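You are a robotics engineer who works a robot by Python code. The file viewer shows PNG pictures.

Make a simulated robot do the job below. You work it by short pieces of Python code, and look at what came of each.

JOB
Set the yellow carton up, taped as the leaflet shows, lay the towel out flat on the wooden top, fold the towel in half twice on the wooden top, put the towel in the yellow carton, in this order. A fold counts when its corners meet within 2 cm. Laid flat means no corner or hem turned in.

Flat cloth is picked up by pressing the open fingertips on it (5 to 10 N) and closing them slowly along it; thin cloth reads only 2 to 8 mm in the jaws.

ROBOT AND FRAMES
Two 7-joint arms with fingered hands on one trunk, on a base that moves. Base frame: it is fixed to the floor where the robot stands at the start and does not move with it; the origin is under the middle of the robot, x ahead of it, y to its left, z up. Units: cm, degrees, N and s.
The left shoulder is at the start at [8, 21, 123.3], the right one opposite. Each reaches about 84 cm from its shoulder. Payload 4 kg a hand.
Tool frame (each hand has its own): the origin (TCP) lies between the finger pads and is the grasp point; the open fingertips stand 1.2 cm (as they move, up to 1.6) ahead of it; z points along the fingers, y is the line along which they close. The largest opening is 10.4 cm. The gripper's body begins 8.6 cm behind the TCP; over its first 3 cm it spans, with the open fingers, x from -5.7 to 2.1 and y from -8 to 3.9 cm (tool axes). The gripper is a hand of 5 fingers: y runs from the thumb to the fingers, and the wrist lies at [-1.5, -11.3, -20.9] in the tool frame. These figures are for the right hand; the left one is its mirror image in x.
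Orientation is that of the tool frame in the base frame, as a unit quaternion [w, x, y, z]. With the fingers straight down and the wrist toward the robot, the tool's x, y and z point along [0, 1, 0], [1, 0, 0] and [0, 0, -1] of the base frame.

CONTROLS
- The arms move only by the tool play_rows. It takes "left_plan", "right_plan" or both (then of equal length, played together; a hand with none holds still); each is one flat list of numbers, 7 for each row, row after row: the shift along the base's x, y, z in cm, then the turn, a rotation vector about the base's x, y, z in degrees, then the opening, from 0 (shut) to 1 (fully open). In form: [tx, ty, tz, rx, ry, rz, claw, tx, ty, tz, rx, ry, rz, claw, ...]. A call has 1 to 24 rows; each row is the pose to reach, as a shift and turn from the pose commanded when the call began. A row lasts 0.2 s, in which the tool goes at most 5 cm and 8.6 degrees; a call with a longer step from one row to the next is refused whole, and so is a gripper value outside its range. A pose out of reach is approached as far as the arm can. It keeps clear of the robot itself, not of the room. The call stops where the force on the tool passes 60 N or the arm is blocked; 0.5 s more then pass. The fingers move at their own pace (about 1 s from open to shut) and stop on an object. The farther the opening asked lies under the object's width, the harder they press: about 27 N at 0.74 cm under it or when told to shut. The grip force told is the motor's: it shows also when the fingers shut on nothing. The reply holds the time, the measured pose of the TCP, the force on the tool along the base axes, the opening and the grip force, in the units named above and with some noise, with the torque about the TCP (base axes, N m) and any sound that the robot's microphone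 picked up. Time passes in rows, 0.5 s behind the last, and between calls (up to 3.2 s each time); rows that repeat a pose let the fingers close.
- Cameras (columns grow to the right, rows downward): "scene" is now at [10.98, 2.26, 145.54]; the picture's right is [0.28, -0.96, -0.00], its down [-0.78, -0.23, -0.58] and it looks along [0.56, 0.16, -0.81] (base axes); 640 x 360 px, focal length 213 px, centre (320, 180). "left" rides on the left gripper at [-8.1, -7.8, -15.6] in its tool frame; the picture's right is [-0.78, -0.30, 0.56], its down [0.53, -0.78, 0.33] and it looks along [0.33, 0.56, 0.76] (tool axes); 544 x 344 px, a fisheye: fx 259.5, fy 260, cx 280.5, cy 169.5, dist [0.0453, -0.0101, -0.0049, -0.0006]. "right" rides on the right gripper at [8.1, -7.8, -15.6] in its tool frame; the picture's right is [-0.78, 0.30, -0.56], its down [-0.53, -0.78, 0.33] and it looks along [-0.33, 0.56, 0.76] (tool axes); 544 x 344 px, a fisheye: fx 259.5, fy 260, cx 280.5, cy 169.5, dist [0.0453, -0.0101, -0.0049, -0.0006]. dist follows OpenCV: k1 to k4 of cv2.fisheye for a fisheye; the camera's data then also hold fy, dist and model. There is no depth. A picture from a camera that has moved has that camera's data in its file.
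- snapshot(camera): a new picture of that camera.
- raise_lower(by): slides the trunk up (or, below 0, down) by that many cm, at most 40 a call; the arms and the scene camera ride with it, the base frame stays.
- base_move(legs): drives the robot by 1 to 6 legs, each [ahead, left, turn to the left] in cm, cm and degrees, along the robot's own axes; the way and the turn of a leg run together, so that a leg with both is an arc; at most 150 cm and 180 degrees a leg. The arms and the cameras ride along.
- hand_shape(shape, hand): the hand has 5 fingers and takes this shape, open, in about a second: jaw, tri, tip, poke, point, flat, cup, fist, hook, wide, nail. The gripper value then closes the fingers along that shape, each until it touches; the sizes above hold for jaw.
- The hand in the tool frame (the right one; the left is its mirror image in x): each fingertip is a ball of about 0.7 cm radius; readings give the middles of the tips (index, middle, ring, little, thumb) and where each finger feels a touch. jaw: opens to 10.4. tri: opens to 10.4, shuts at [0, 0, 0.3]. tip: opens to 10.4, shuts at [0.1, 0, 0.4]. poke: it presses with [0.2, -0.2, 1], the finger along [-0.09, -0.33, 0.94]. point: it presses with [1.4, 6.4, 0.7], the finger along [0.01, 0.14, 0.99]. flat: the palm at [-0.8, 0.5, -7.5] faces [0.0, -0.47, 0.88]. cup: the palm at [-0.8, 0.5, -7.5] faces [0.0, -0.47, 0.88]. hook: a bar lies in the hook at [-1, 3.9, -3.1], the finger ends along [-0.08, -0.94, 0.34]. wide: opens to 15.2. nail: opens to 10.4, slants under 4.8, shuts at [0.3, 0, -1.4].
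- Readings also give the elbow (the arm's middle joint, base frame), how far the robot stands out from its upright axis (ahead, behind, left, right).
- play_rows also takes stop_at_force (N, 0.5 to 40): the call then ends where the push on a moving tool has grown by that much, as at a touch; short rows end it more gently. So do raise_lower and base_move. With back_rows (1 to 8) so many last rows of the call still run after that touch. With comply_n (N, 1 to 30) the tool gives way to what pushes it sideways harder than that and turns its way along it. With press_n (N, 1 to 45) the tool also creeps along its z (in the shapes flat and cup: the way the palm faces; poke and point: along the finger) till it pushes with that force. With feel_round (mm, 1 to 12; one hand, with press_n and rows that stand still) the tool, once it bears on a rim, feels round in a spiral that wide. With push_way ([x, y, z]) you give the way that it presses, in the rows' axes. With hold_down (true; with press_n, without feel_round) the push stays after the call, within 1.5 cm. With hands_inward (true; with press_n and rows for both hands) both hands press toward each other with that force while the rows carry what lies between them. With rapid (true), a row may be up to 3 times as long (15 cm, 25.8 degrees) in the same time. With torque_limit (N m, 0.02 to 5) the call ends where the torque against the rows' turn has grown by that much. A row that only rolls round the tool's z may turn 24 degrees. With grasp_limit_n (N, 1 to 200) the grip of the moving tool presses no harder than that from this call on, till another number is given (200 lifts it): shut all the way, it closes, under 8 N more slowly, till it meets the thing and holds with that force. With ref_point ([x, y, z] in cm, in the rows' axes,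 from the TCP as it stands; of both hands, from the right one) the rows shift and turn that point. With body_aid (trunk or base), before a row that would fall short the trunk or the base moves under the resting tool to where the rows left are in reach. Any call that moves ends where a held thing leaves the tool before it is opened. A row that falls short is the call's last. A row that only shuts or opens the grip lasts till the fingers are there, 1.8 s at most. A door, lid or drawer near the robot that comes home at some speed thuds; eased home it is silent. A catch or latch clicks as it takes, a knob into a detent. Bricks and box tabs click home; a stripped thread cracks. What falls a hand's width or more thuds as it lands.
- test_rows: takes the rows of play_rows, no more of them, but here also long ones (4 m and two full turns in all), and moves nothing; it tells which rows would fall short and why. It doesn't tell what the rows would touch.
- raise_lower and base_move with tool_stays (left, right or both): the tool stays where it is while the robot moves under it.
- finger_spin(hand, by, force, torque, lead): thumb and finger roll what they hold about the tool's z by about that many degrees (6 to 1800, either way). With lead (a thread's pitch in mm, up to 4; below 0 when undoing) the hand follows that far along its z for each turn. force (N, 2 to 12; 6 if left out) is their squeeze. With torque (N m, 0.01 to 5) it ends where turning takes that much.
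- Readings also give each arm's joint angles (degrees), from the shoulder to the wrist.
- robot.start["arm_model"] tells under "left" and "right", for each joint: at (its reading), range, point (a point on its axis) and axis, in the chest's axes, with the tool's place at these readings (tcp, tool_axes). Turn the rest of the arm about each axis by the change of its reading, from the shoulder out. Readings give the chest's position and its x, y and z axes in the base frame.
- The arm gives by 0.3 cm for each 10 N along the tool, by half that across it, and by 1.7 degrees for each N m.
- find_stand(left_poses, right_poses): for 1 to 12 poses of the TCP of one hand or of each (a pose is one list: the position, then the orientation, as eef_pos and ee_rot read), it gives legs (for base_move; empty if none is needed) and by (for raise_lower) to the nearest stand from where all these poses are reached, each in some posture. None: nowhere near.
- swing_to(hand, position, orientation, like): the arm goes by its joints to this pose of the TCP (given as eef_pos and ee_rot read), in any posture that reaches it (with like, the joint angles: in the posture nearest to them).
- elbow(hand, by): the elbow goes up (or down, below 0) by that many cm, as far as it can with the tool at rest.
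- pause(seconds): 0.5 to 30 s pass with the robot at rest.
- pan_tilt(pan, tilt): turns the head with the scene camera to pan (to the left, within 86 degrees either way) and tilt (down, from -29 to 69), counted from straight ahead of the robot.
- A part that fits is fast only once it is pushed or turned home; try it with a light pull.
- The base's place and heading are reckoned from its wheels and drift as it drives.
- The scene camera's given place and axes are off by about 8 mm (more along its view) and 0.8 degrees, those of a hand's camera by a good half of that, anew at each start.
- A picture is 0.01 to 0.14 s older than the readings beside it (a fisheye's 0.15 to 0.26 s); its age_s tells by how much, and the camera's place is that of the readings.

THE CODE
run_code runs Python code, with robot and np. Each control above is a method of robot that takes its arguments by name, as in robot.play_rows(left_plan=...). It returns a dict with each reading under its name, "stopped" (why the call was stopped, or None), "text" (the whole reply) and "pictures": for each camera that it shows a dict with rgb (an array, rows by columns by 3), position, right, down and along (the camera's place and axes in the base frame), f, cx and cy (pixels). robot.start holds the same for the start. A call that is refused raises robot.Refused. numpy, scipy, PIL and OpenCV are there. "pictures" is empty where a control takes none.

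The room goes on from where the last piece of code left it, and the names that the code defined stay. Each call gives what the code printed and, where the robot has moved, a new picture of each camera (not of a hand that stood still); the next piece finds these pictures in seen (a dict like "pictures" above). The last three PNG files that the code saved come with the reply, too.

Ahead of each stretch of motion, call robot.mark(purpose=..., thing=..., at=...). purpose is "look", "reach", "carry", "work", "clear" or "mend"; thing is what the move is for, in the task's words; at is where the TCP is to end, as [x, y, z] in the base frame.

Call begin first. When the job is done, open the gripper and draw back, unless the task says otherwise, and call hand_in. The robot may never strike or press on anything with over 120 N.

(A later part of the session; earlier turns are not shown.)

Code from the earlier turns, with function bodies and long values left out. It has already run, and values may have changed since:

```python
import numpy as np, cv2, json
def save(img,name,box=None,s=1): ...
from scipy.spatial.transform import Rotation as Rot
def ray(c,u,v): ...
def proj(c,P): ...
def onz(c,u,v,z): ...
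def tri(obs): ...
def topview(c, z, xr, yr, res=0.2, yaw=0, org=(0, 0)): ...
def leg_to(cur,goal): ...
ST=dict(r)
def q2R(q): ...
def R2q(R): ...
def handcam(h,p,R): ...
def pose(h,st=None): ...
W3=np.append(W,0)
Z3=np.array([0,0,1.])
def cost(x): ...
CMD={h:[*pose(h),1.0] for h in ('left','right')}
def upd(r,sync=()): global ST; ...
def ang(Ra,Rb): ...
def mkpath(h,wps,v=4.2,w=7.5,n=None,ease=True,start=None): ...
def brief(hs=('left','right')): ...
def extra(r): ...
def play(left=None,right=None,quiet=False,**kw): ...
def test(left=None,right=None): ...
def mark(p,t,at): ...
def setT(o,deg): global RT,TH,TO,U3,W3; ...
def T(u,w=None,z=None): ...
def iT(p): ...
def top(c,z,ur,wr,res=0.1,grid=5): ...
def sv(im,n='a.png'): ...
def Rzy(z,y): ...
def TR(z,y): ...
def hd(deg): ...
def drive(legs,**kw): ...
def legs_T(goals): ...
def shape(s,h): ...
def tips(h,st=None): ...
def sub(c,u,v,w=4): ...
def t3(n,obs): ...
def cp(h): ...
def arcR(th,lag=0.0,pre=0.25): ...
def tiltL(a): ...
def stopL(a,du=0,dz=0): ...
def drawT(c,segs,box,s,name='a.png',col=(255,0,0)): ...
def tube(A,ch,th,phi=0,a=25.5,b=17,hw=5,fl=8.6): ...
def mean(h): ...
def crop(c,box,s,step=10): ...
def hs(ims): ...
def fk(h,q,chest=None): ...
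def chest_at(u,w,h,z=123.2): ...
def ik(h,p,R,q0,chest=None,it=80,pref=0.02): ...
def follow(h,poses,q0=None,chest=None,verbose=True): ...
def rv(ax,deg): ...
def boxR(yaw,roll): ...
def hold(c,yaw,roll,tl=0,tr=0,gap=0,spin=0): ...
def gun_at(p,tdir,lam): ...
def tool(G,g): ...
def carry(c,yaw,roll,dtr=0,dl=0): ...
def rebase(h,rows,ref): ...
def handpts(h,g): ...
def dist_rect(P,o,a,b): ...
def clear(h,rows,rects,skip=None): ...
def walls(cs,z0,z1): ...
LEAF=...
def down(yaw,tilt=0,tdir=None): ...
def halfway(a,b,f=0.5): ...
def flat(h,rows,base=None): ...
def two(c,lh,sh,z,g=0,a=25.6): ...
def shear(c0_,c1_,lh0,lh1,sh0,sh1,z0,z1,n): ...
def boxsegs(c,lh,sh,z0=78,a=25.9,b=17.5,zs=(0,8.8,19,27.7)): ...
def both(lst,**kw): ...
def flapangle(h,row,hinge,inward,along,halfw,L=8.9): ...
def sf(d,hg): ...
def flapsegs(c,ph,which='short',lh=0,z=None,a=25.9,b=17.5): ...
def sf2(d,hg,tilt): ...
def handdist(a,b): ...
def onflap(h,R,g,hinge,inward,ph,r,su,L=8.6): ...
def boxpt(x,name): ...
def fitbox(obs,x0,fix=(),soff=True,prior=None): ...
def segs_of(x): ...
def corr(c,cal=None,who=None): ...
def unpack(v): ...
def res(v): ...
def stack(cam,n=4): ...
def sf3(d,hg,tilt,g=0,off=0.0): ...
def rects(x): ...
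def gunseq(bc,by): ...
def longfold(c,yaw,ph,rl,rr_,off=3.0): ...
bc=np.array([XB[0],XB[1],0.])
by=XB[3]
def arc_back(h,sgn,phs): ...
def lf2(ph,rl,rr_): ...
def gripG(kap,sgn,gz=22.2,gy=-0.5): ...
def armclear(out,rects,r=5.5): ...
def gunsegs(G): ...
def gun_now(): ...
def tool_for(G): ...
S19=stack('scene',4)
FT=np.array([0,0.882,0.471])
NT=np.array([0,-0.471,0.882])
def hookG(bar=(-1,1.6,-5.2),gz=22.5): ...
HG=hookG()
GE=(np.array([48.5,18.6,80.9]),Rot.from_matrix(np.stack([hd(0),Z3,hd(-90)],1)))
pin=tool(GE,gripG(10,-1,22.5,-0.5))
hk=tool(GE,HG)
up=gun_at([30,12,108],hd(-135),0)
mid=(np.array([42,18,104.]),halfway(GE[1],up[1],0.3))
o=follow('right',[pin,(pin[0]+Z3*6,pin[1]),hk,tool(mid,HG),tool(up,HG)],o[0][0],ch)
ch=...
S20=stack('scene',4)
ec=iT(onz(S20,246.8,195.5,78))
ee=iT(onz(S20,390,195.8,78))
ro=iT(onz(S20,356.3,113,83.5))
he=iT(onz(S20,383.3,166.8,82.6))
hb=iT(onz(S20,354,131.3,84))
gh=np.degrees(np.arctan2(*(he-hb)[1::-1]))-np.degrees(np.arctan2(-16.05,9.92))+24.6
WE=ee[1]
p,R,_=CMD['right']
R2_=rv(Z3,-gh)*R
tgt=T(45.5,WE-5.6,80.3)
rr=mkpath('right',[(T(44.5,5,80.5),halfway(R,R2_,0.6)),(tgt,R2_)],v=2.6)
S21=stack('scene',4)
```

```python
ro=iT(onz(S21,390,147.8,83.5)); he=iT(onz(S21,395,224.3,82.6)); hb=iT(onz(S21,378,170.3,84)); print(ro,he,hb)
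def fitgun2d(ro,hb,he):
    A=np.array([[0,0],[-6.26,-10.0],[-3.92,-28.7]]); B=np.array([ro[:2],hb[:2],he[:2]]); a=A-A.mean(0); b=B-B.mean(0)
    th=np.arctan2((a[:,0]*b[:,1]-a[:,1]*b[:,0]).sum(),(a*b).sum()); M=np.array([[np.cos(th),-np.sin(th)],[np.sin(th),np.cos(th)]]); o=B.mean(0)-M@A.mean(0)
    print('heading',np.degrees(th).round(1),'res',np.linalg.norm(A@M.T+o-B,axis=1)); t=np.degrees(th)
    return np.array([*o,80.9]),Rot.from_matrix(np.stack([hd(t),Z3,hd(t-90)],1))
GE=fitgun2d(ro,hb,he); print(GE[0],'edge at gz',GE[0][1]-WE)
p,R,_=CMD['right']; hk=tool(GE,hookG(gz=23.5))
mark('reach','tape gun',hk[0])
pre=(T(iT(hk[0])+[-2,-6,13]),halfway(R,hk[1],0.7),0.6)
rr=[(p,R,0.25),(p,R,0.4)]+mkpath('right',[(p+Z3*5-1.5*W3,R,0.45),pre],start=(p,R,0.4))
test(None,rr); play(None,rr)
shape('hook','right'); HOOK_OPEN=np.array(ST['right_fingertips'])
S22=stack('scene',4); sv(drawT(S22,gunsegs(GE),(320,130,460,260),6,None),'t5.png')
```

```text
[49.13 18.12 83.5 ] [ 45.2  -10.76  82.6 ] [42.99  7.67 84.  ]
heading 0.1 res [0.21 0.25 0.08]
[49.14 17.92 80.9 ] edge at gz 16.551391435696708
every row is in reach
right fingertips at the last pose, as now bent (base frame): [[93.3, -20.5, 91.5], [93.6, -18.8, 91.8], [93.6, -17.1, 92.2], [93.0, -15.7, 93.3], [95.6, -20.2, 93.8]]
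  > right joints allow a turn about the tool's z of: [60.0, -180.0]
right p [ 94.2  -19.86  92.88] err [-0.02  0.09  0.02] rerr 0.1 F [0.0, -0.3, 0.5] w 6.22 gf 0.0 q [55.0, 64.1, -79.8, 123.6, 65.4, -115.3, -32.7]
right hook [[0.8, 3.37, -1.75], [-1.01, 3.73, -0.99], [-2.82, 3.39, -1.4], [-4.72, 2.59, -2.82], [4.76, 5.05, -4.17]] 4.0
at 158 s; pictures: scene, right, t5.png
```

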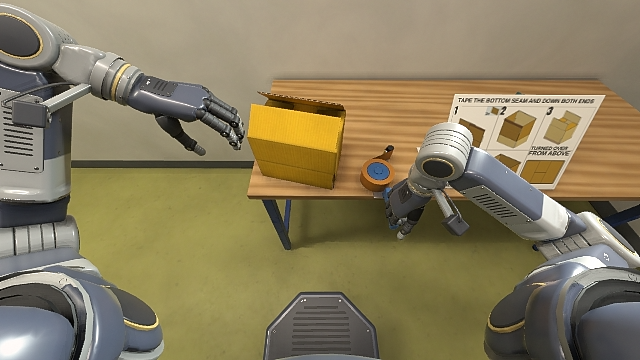

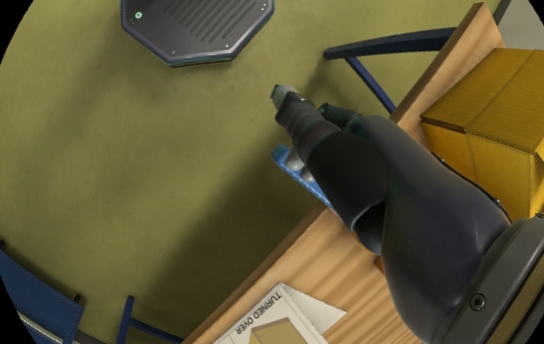

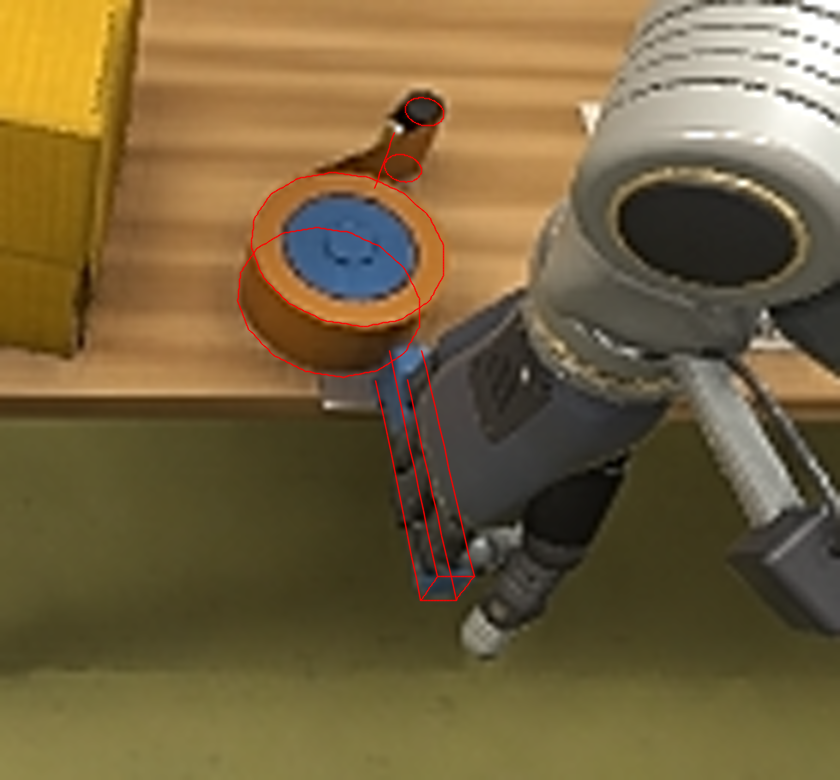

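```python
pa=(T(iT(hk[0])+[-3.5,-3,12]),hk[1])
rr=mkpath('right',[(pa[0],pa[1],0.5)]); test(None,rr)
play(None,rr+[rr[-1]]*2,quiet=True); H5=np.array(ST['right_fingertips']); print(H5,ST['right_gripper_width'])
play(None,[(pa[0],pa[1],0)]); H0=np.array(ST['right_fingertips']); print(H0)
sv(hs([crop(stack('scene',3),(340,150,450,260),7),crop(stack('right',2),(230,70,430,270),3.8,20)]),'t5.png')
```

```text
every row is in reach
right fingertips at the last pose, as now bent (base frame): [[90.0, -17.0, 89.7], [90.7, -15.3, 88.9], [90.8, -13.5, 89.4], [90.3, -11.5, 90.8], [86.4, -20.4, 89.3]]
  > left_mean force: [-0.14, -0.06, 0.08]
  > right_mean force: [0.15, 0.23, -0.01]
  > right joints allow a turn about the tool's z of: [110.0, -100.0]
[[ 0.82  1.24 -3.35]
 [-1.04  1.23 -2.8 ]
 [-2.7   0.9  -3.46]
 [-4.3   0.43 -4.48]
 [ 4.92  4.93 -4.23]] 2.0
  > left_mean force: [0.08, 0.09, -0.09]
  > right_mean force: [-0.01, 0.21, -0.02]
  > right joints allow a turn about the tool's z of: [110.0, -100.0]
right p [ 93.22 -16.76  91.79] err [-0.04 -0.02 -0.07] rerr 0.3 F [-1.1, 0.0, 0.8] w 0.31 gf 27.0 q [35.3, 74.9, -92.9, 108.4, 66.6, -115.6, -19.1]
[[ 0.79  0.26 -5.17]
 [-0.95  0.27 -5.  ]
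 [-2.62  0.   -5.28]
 [-4.41 -0.2  -6.07]
 [ 4.31  5.12 -4.37]]
at 162 s; pictures: scene, right, t5.png
```

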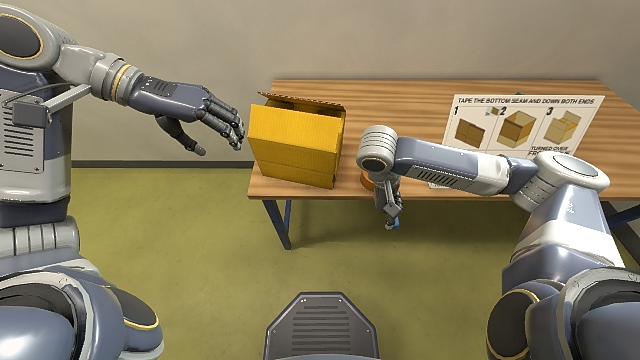

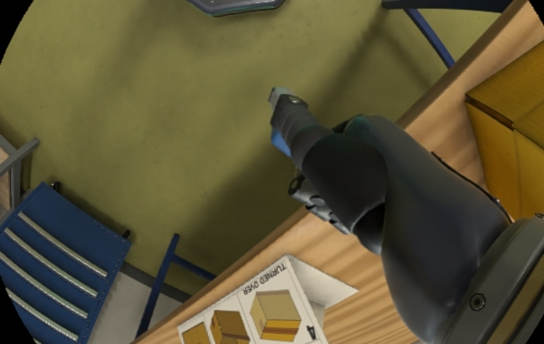

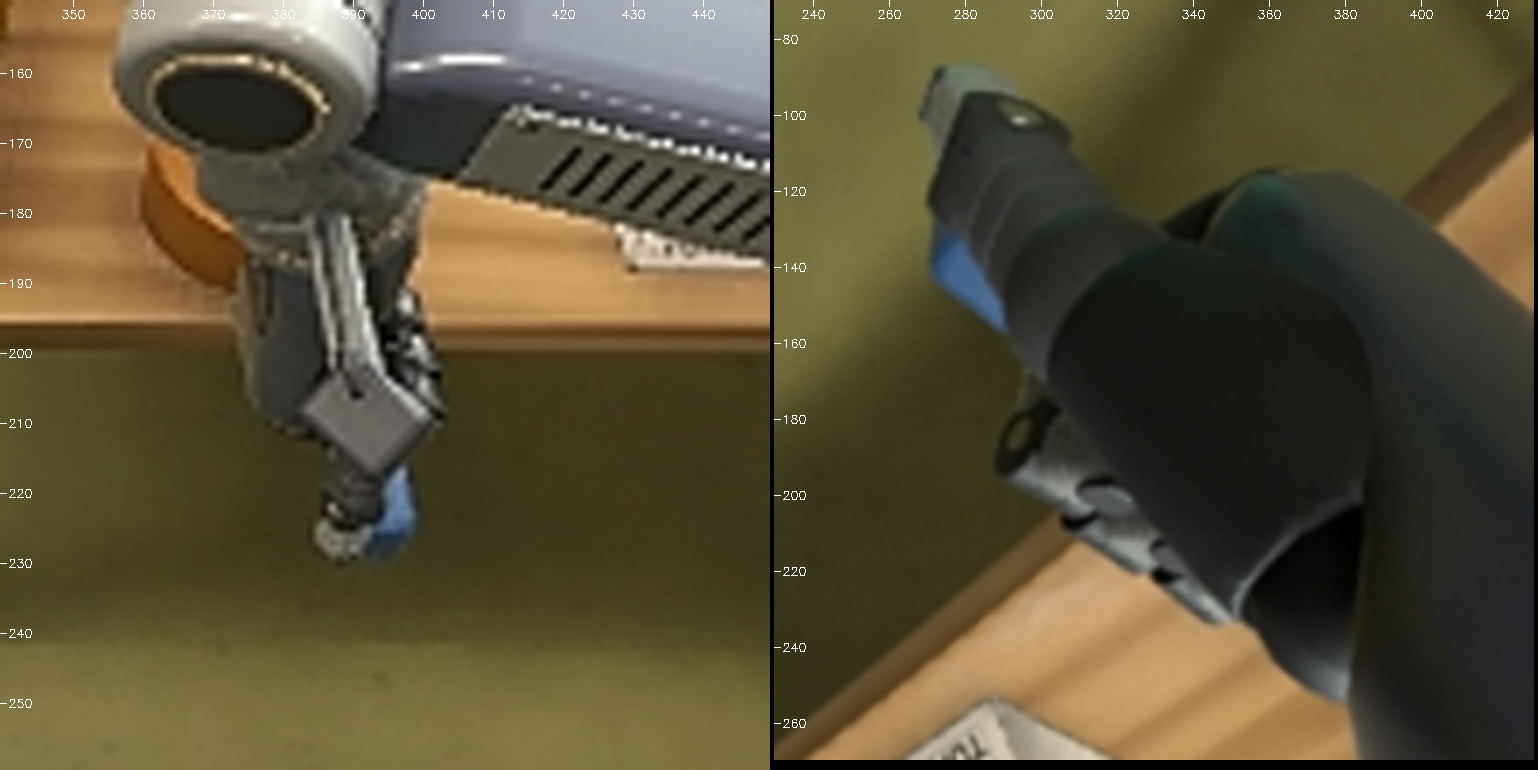

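```python
bar=np.array([-1,0,0])+(-1.4)*FT+(-5.85)*NT
HG=hookG(bar,25.9); hk=tool(GE,HG); print(iT(hk[0]),bar)
ph=iT(hk[0])
rr=mkpath('right',[(T(ph+[-6,-1.5,7]),hk[1],1.0),(T(ph+[-6.2,-0.3,1]),),(T(ph+[-5.5,0,-1.0]),),(T(ph+[-0.6,0,-1.0]),),(T(ph+[0,0,-0.2]),)],v=2.4)
t=test(None,rr)
if 'every row' in t['text']:
    mark('reach','tape gun',hk[0])
    play(None,rr,stop_at_force=4)
    sv(hs([drawT(stack('scene',3),gunsegs(GE),(340,150,450,260),7,None),drawT(stack('left',2),gunsegs(GE),(260,80,460,280),3.8,None)]),'t5.png')
```

```text
[51.12 -8.98 79.5 ] [-1.    1.52 -5.82]
every row is in reach
right fingertips at the last pose, as now bent (base frame): [[92.4, -16.8, 81.4], [92.9, -15.0, 81.3], [93.0, -13.4, 81.7], [92.8, -11.6, 82.2], [90.4, -20.0, 76.7]]
  > right_touch: [-, -, -, [-4.63, 1.61, -3.24], [2.07, -0.36, -6.68]]
  > right joints allow a turn about the tool's z of: [80.0, -110.0]
right p [ 97.34 -16.9   79.09] err [ 0.02 -0.07 -0.21] rerr 0.3 F [-0.2, -0.2, -1.4] w 3.98 gf 0.0 q [38.5, 74.7, -118.2, 98.6, 60.0, -89.2, -19.8]
at 171 s; pictures: scene, right, t5.png
```

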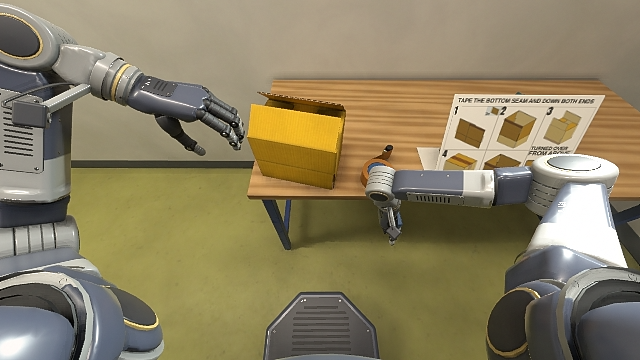

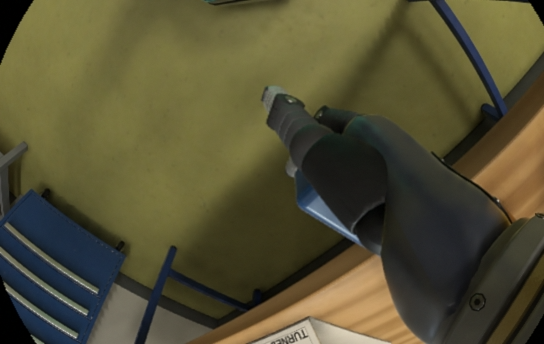

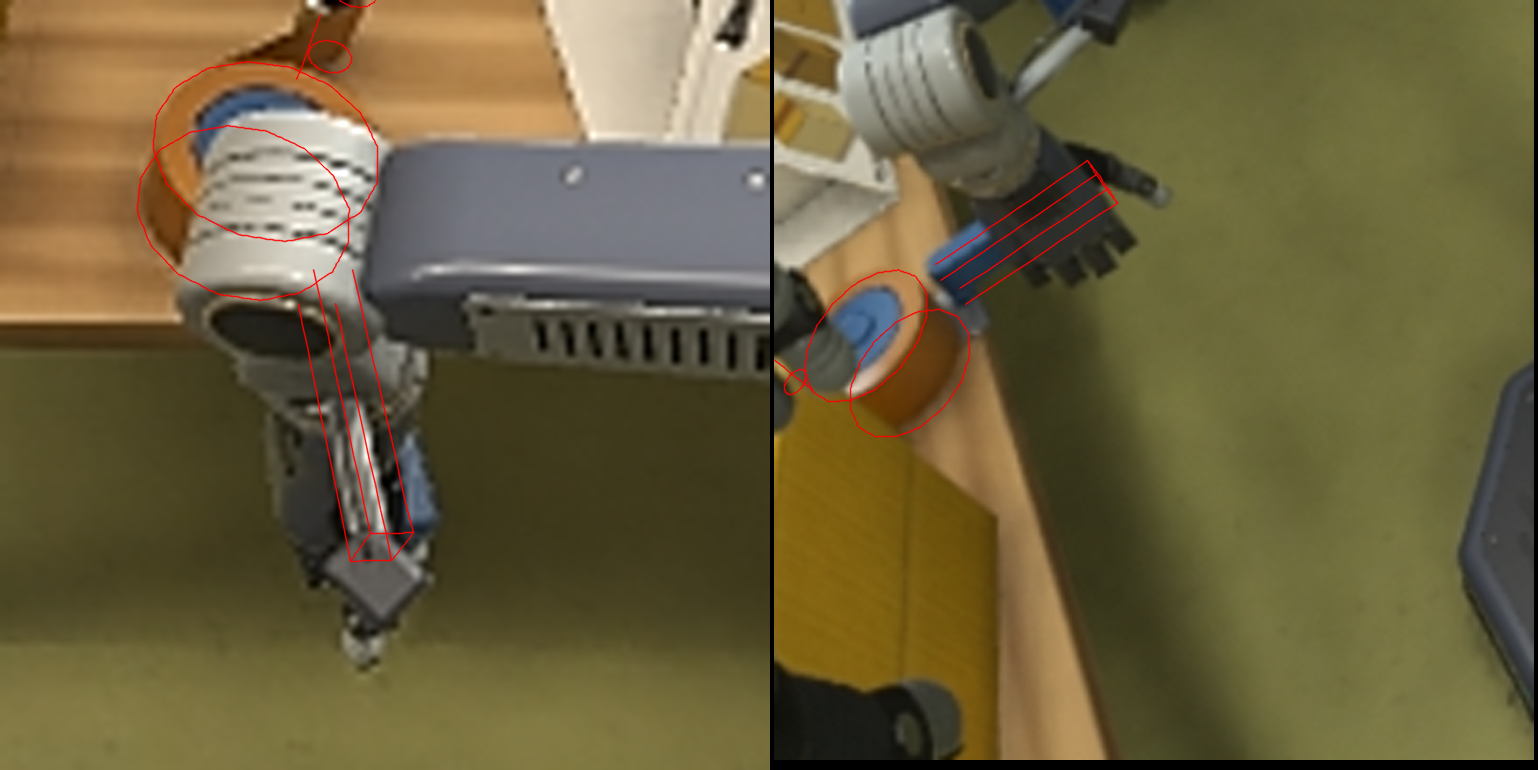

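```python
p=cp('right'); R=rv(Z3,2.5)*CMD['right'][1]
rr=mkpath('right',[(T(p+[0,-0.3,-0.8]),None,1.0),(T(p+[0.1,-0.8,-0.9]),R),(T(p+[1.4,-0.7,-0.9]),R),(T(p+[1.5,-0.7,-0.2]),R)],v=0.7,ease=False)
play(None,rr,stop_at_force=4)
Sa,La,Ra=stack('scene',3),stack('left',2),stack('right',2)
sv(hs([drawT(Sa,gunsegs(GE),(350,135,440,250),6,None),drawT(La,gunsegs(GE),(260,80,420,230),4.6,None),crop(Ra,(260,130,400,270),4.8,20)]),'t5.png')
```

```text
> right_touch: [-, -, -, [-5.12, 3.02, -6.03], -]
  > right joints allow a turn about the tool's z of: [200.0, -110.0]
right p [ 98.65 -17.8   79.04] err [-0.02 -0.02 -0.06] rerr 0.3 F [0.2, 0.9, 0.0] w 3.98 gf 0.0 q [41.8, 75.4, -120.6, 101.6, 57.5, -87.5, -21.3]
at 172 s; pictures: scene, right, t5.png
```

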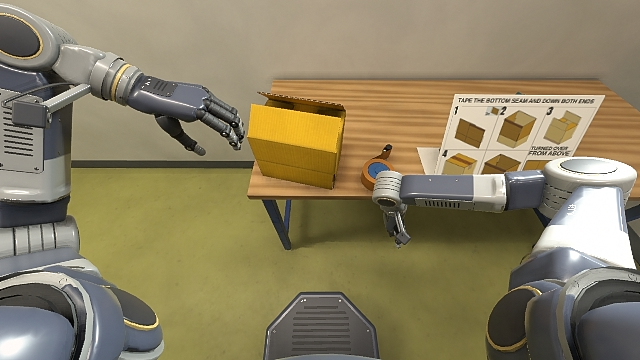

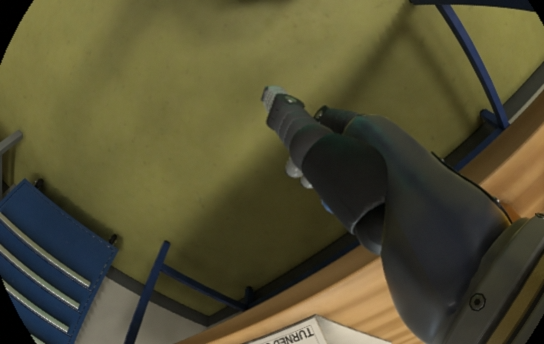

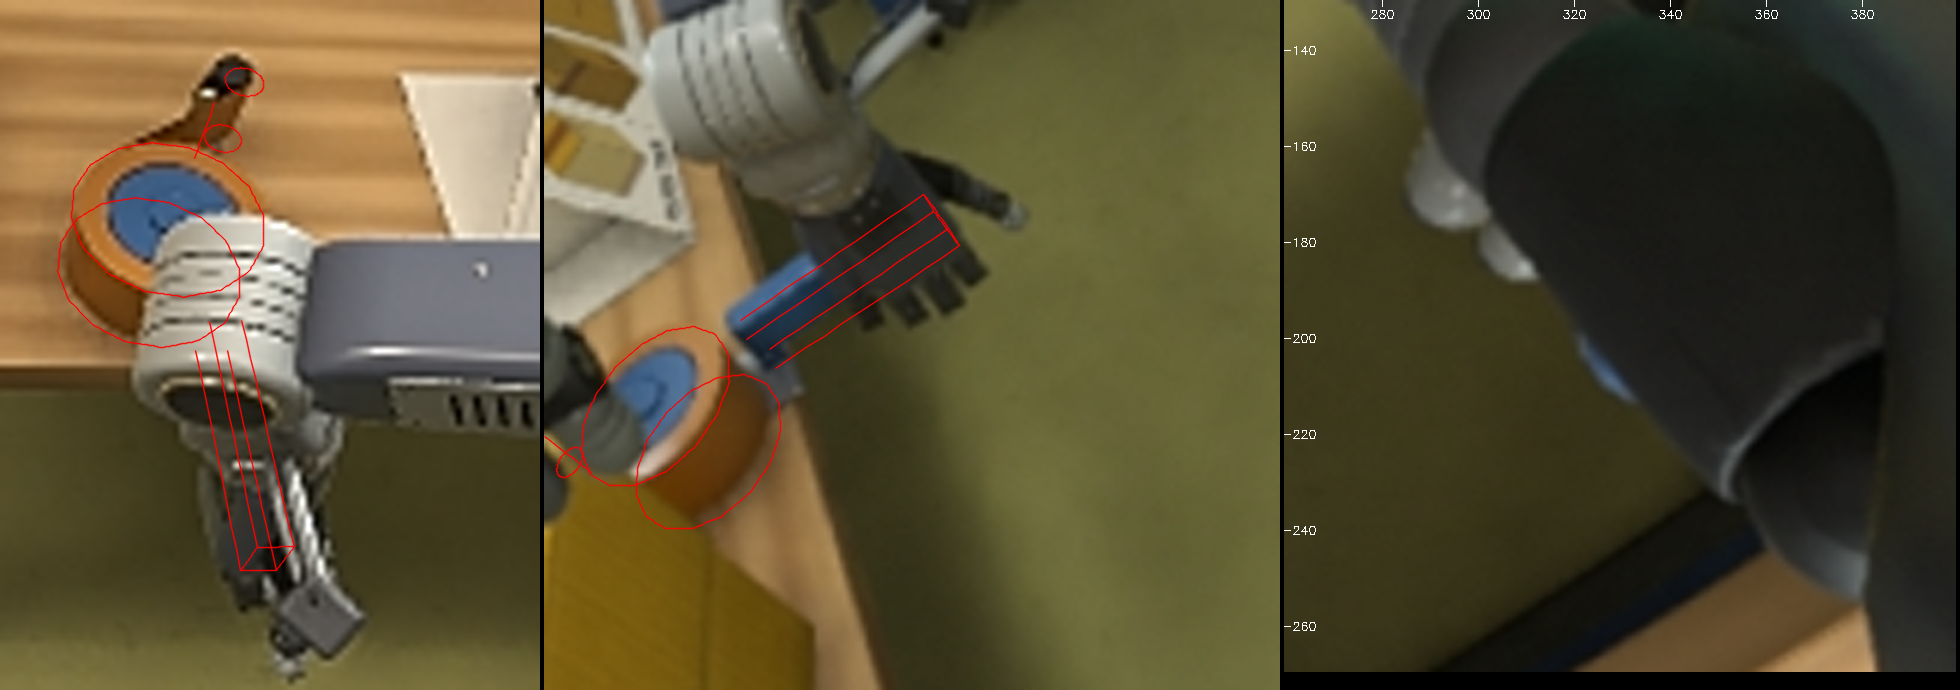

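```python
p,R,_=CMD['right']
play(None,[(p,R,0.6),(p,R,0.3),(p,R,0),(p,R,0),(p,R,0)],grasp_limit_n=200)
def fn(P): P=np.array(P,float); return np.stack([P[...,0],P@FT,P@NT],-1)
print(fn(ST['right_fingertips']),ST['right_wrist_torque'])
Sa,La,Ra=stack('scene',3),stack('left',2),stack('right',2)
sv(hs([drawT(Sa,gunsegs(GE),(350,135,440,250),6,None),drawT(La,gunsegs(GE),(260,80,420,230),4.6,None),crop(Ra,(260,130,400,270),4.8,20)]),'t5.png')
```

```text
> left_mean force: [-0.17, -0.07, 0.01]
  > right_mean force: [-0.17, 0.07, 0.16]
  > right_touch: [[0.68, 0.86, -4.65], -, [-2.72, 0.73, -4.77], [-5.03, 2.63, -6.19], [0.87, -0.46, -7.9]]
  > right joints allow a turn about the tool's z of: [200.0, -110.0]
right p [ 98.63 -17.82  79.02] err [-0.04 -0.04 -0.08] rerr 0.3 F [0.2, -0.6, -0.6] w 1.61 gf 26.5 q [41.7, 75.4, -120.7, 101.5, 57.5, -87.6, -21.4]
[[ 0.67 -1.59 -3.97]
 [-1.05 -1.41 -3.72]
 [-2.7  -1.64 -3.86]
 [-4.56 -0.79 -3.95]
 [ 3.88  2.58 -6.35]] [0.0, -0.06, 0.12]
at 174 s; pictures: scene, right, t5.png
```

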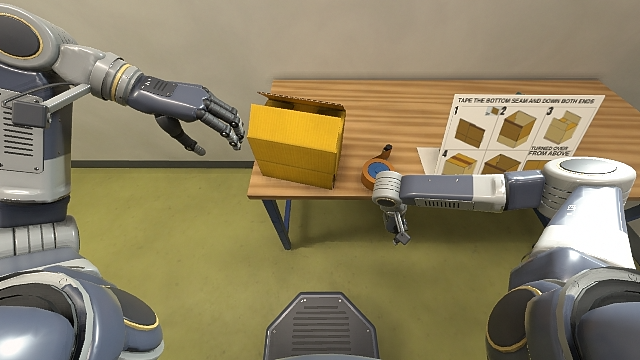

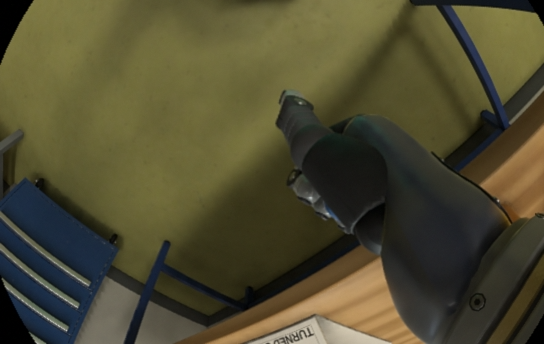

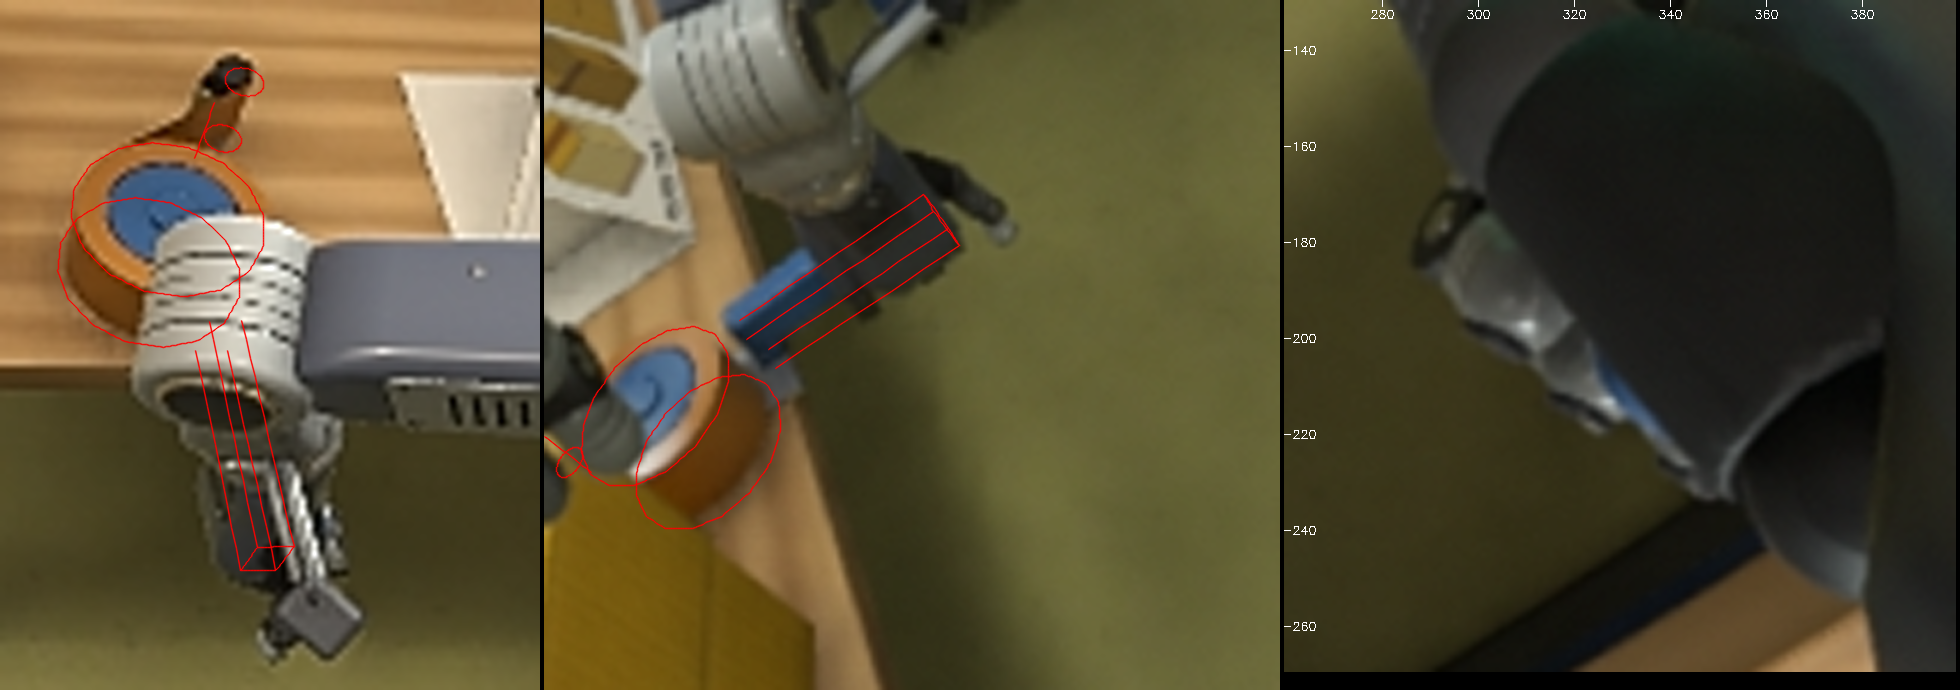

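```python
ro=iT(onz(Sa,388.3,147,83.5)); hb=iT(onz(Sa,378,170,84)); print(ro,hb)
th=np.degrees(np.arctan2(*(ro-hb)[1::-1]))-np.degrees(np.arctan2(10,6.26)); print(th)
GE2=(np.array([ro[0],ro[1],80.9]),Rot.from_matrix(np.stack([hd(th),Z3,hd(th-90)],1)))
pT,RTool=pose('right'); GREL=(RTool.inv().apply(T(GE2[0])-pT),RTool.inv()*RT*GE2[1]); EDGEPOSE=(iT(pT),RT.inv()*RTool,list(ST['right_joint angles']))
p,R,_=CMD['right']
mark('carry','tape gun',p+Z3*3)
play(None,[(p+Z3*z,R,0) for z in(0.6,1.4,2.3,3,3,3,3)])
print(fn(ST['right_fingertips']),ST['right_wrist_torque'])
Sa,La=stack('scene',3),stack('left',2)
sv(hs([drawT(Sa,gunsegs(gun_now()),(350,125,440,240),6,None),drawT(La,gunsegs(gun_now()),(250,70,410,220),4.6,None)]),'t5.png')
```

```text
[48.56 18.45 83.5 ] [42.99  7.75 84.  ]
4.55902185735151
  > left_mean force: [0.06, -0.25, -0.24]
  > right_mean force: [-0.13, 0.06, -2.91]
  > right_touch: [[0.78, 0.13, -5.59], [-0.98, 0.18, -5.33], [-3.02, 2.42, -6.2], [-4.88, 2.73, -5.95], [0.35, -0.9, -8.61]]
  > right joints allow a turn about the tool's z of: [80.0, -110.0]
right p [ 98.63 -17.72  82.08] err [-0.04  0.06 -0.02] rerr 0.4 F [-0.6, 0.3, -2.7] w 0.91 gf 26.8 q [42.1, 79.3, -117.4, 105.0, 61.5, -90.5, -21.6]
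[[ 0.67 -2.6  -4.51]
 [-0.95 -2.44 -4.42]
 [-2.69 -2.38 -4.32]
 [-4.47 -0.98 -3.85]
 [ 4.88  2.37 -6.04]] [-0.34, -0.22, 0.14]
at 176 s; pictures: scene, right, t5.png
```

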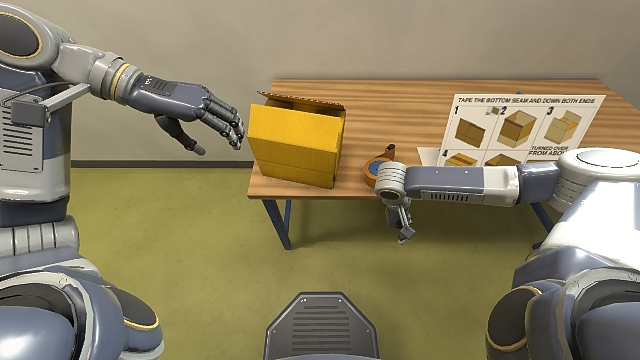

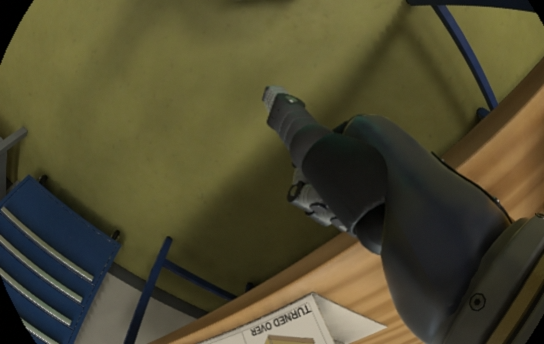

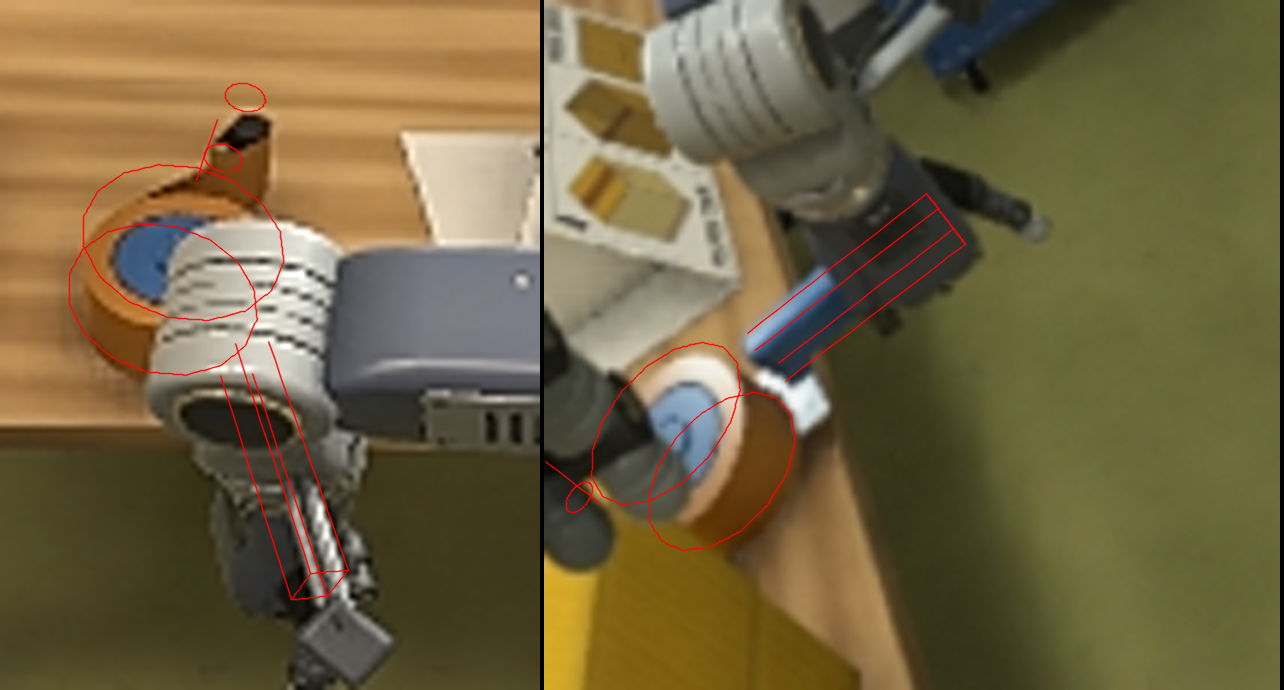

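```python
p,R,_=CMD['right']
play(None,[(p+Z3*z+W3*w,R,0) for z,w in((0.8,0),(1.8,0.3),(2.8,0.8),(3.5,1.5),(3.5,1.5),(3.5,1.5),(3.5,1.5))])
print(fn(ST['right_fingertips']),RT.inv().apply(ST['right_wrist_torque']))
Sa,La=stack('scene',3),stack('left',2)
sv(hs([drawT(Sa,gunsegs(gun_now()),(350,115,440,230),6,None),drawT(La,gunsegs(gun_now()),(250,70,410,220),4.6,None)]),'t5.png')
```

```text
> left_mean force: [-0.4, 0.01, 0.2]
  > right_mean force: [0.12, 0.19, -3.82]
  > right_touch: [[0.65, -0.37, -6.08], [-1.09, -0.08, -5.64], [-3.05, 2.33, -6.33], [-4.45, 1.26, -4.32], -]
  > right joints allow a turn about the tool's z of: [80.0, -110.0]
right p [ 98.84 -16.42  85.48] err [-0.09 -0.12 -0.12] rerr 0.3 F [0.2, 0.1, -3.7] w 0.81 gf 27.2 q [42.2, 83.0, -112.1, 105.5, 66.1, -93.7, -24.4]
[[ 0.7  -3.26 -4.73]
 [-0.95 -2.77 -4.53]
 [-2.69 -2.48 -4.4 ]
 [-4.4  -0.88 -3.94]
 [ 3.9   2.65 -6.26]] [-0.63 -0.28  0.05]
at 178 s; pictures: scene, right, t5.png
```

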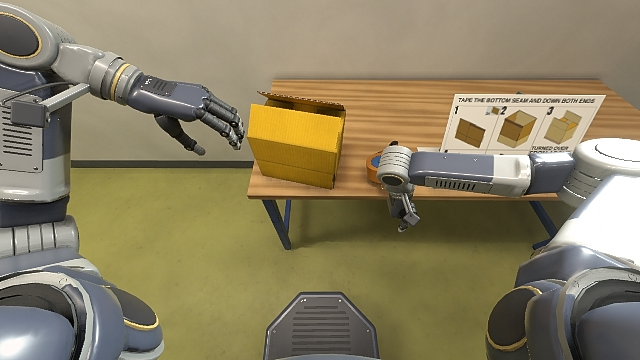

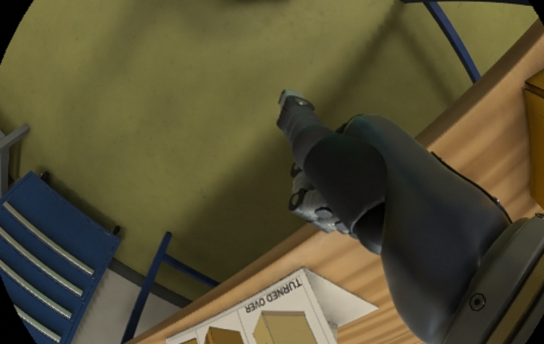

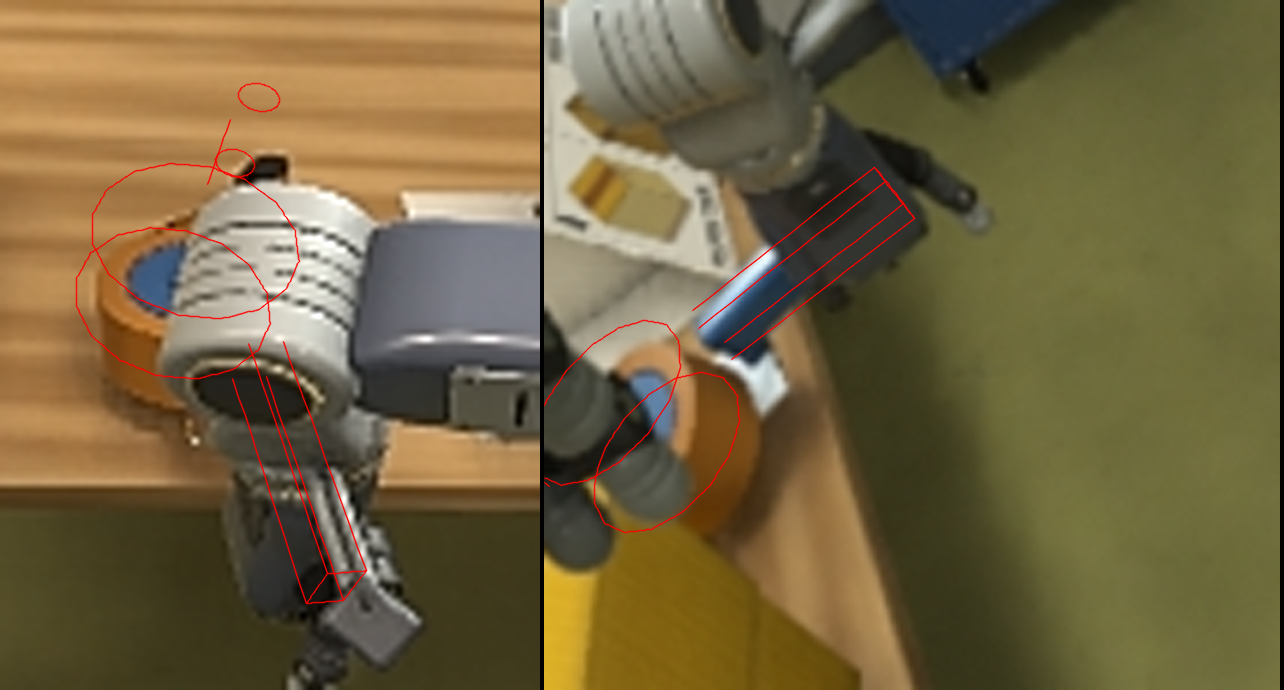

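```python
G1=gun_now(); piv=G1[0]+G1[1].apply([-3.9,-1.5,22]); D=rv(G1[1].apply([1,0,0]),-14)
G1=(piv+D.apply(G1[0]-piv),D*G1[1]); print(G1[0])
pT,RTool=pose('right'); GREL=(RTool.inv().apply(T(G1[0])-pT),RTool.inv()*RT*G1[1])
up=gun_at([38,4,107],hd(-135),0)
mark('carry','tape gun',tool_for(up)[0])
r=robot.raise_lower(by=6); upd(r,('left','right')); extra(r)
G1=gun_now()
def gpath(Gs,h='right',**kw): return mkpath(h,[tool_for(G)+(0,) for G in Gs],**kw)
Gs=[(G1[0]+(up[0]-G1[0])*[f**1.5,f,f**0.7],halfway(G1[1],up[1],f)) for f in (0.15,0.3,0.5,0.75,1)]
rr=gpath(Gs,v=3.8,w=6.5); print(len(rr))
o=follow('right',rr[3::5]+rr[-1:]); print(armclear(o,LEAF)); t=test(None,rr)
l=mkpath('left',[(T(2,-4,119),down(0,10,180),0.6)],n=len(rr))
if 'every row' in t['text']:
    play(l,rr); print(fn(ST['right_fingertips']),RT.inv().apply(ST['right_wrist_torque']))
```

```text
[48.62 19.58 81.95]
  > right_touch: [[0.73, -0.46, -6.18], [-1.12, -0.05, -5.66], [-3.01, 2.4, -6.28], [-4.53, 1.31, -4.3], -]
24
r tcp [ 44. -10. 100.] err 0.0 0.0 way 0.0 [  38.   89.  -94.  101.   93. -100.  -13.] elb [ 65. -15. 123.] wr [ 37.  -4. 121.]
r tcp [ 35.  -8. 110.] err 0.0 0.0 way 0.0 [ 35.  95. -80.  86. 118. -99.   2.] elb [ 64. -14. 126.] wr [ 39.   2. 131.]
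r tcp [ 30.  -4. 121.] err 0.0 0.0 way 0.0 [ 36.  94. -67.  75. 129. -95.  19.] elb [ 64. -15. 125.] wr [ 45.   5. 137.]
r tcp [ 31.   1. 130.] err 0.0 0.0 way 0.0 [ 41.  89. -54.  73. 129. -84.  39.] elb [ 65. -16. 122.] wr [ 52.   5. 139.]
r tcp [ 34.   5. 135.] err 0.0 0.0 way 0.0 [ 49.  82. -47.  81. 124. -68.  60.] elb [ 68. -20. 118.] wr [ 58.   1. 138.]
r tcp [ 34.   5. 135.] err 0.0 0.0 way 0.0 [ 48.  81. -45.  81. 122. -70.  61.] elb [ 68. -19. 118.] wr [ 58.   1. 138.]
[27.8, 29.1, 29.0, 28.6, 29.5, 29.2]
every row is in reach
right fingertips at the last pose, as now bent (base frame): [[88.9, 0.2, 136.5], [88.7, 0.1, 134.8], [88.5, -0.1, 133.1], [87.5, 0.5, 131.1], [86.5, 6.5, 138.2]]
  > right_touch: [[0.71, -0.41, -6.12], [-1.12, -0.22, -5.65], [-2.73, -0.1, -5.47], [-4.55, 1.14, -4.31], -]
  > left joints allow a turn about the tool's z of: [40.0, -80.0]
  > right joints allow a turn about the tool's z of: [20.0, -130.0]
left p [ 49.83  -3.44 118.92] err [ 0.05  0.04 -0.08] rerr 0.3 F [1.4, 0.3, 0.3] w 6.38 gf 0.1 q [58.9, 83.5, -51.2, 87.2, 123.0, -101.7, -47.8]
right p [ 83.16  -0.08 135.29] err [-0.05 -0.07  0.16] rerr 0.2 F [-0.1, -0.6, -4.1] w 0.78 gf 26.5 q [52.9, 86.9, -53.9, 82.0, 131.8, -63.9, 56.7]
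[[ 0.63 -3.36 -4.78]
 [-1.06 -3.05 -4.47]
 [-2.68 -2.75 -4.35]
 [-4.4  -1.23 -3.92]
 [ 3.9   2.65 -6.26]] [-0.04  0.29  0.02]
at 185 s; pictures: scene, right, left
```

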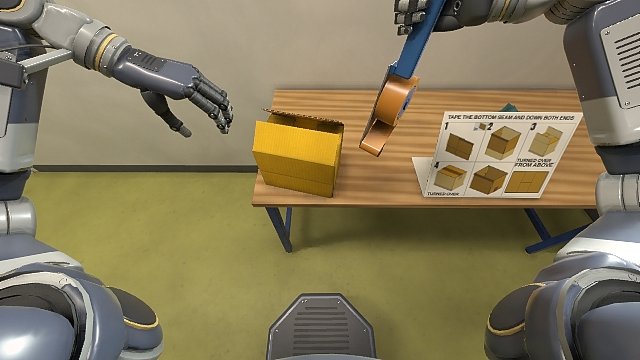

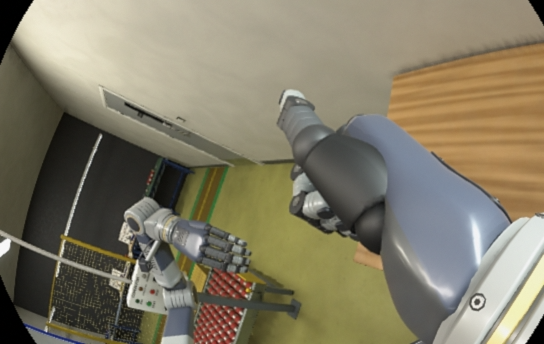

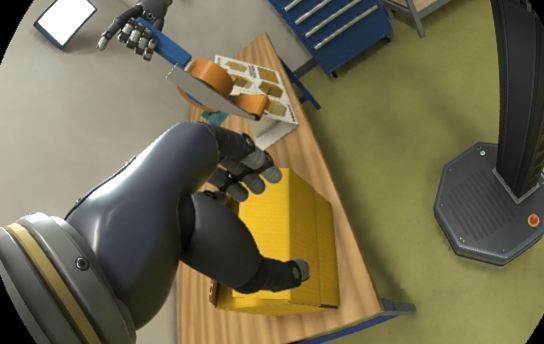

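```python
S23,L23=stack('scene',8),stack('left',8); ST23=dict(ST)
sv(hs([crop(S23,(350,0,460,165),6.5),crop(L23,(120,5,280,130),7.5)]),'t5.png')
```

```text
at 185 s; pictures: t5.png
```

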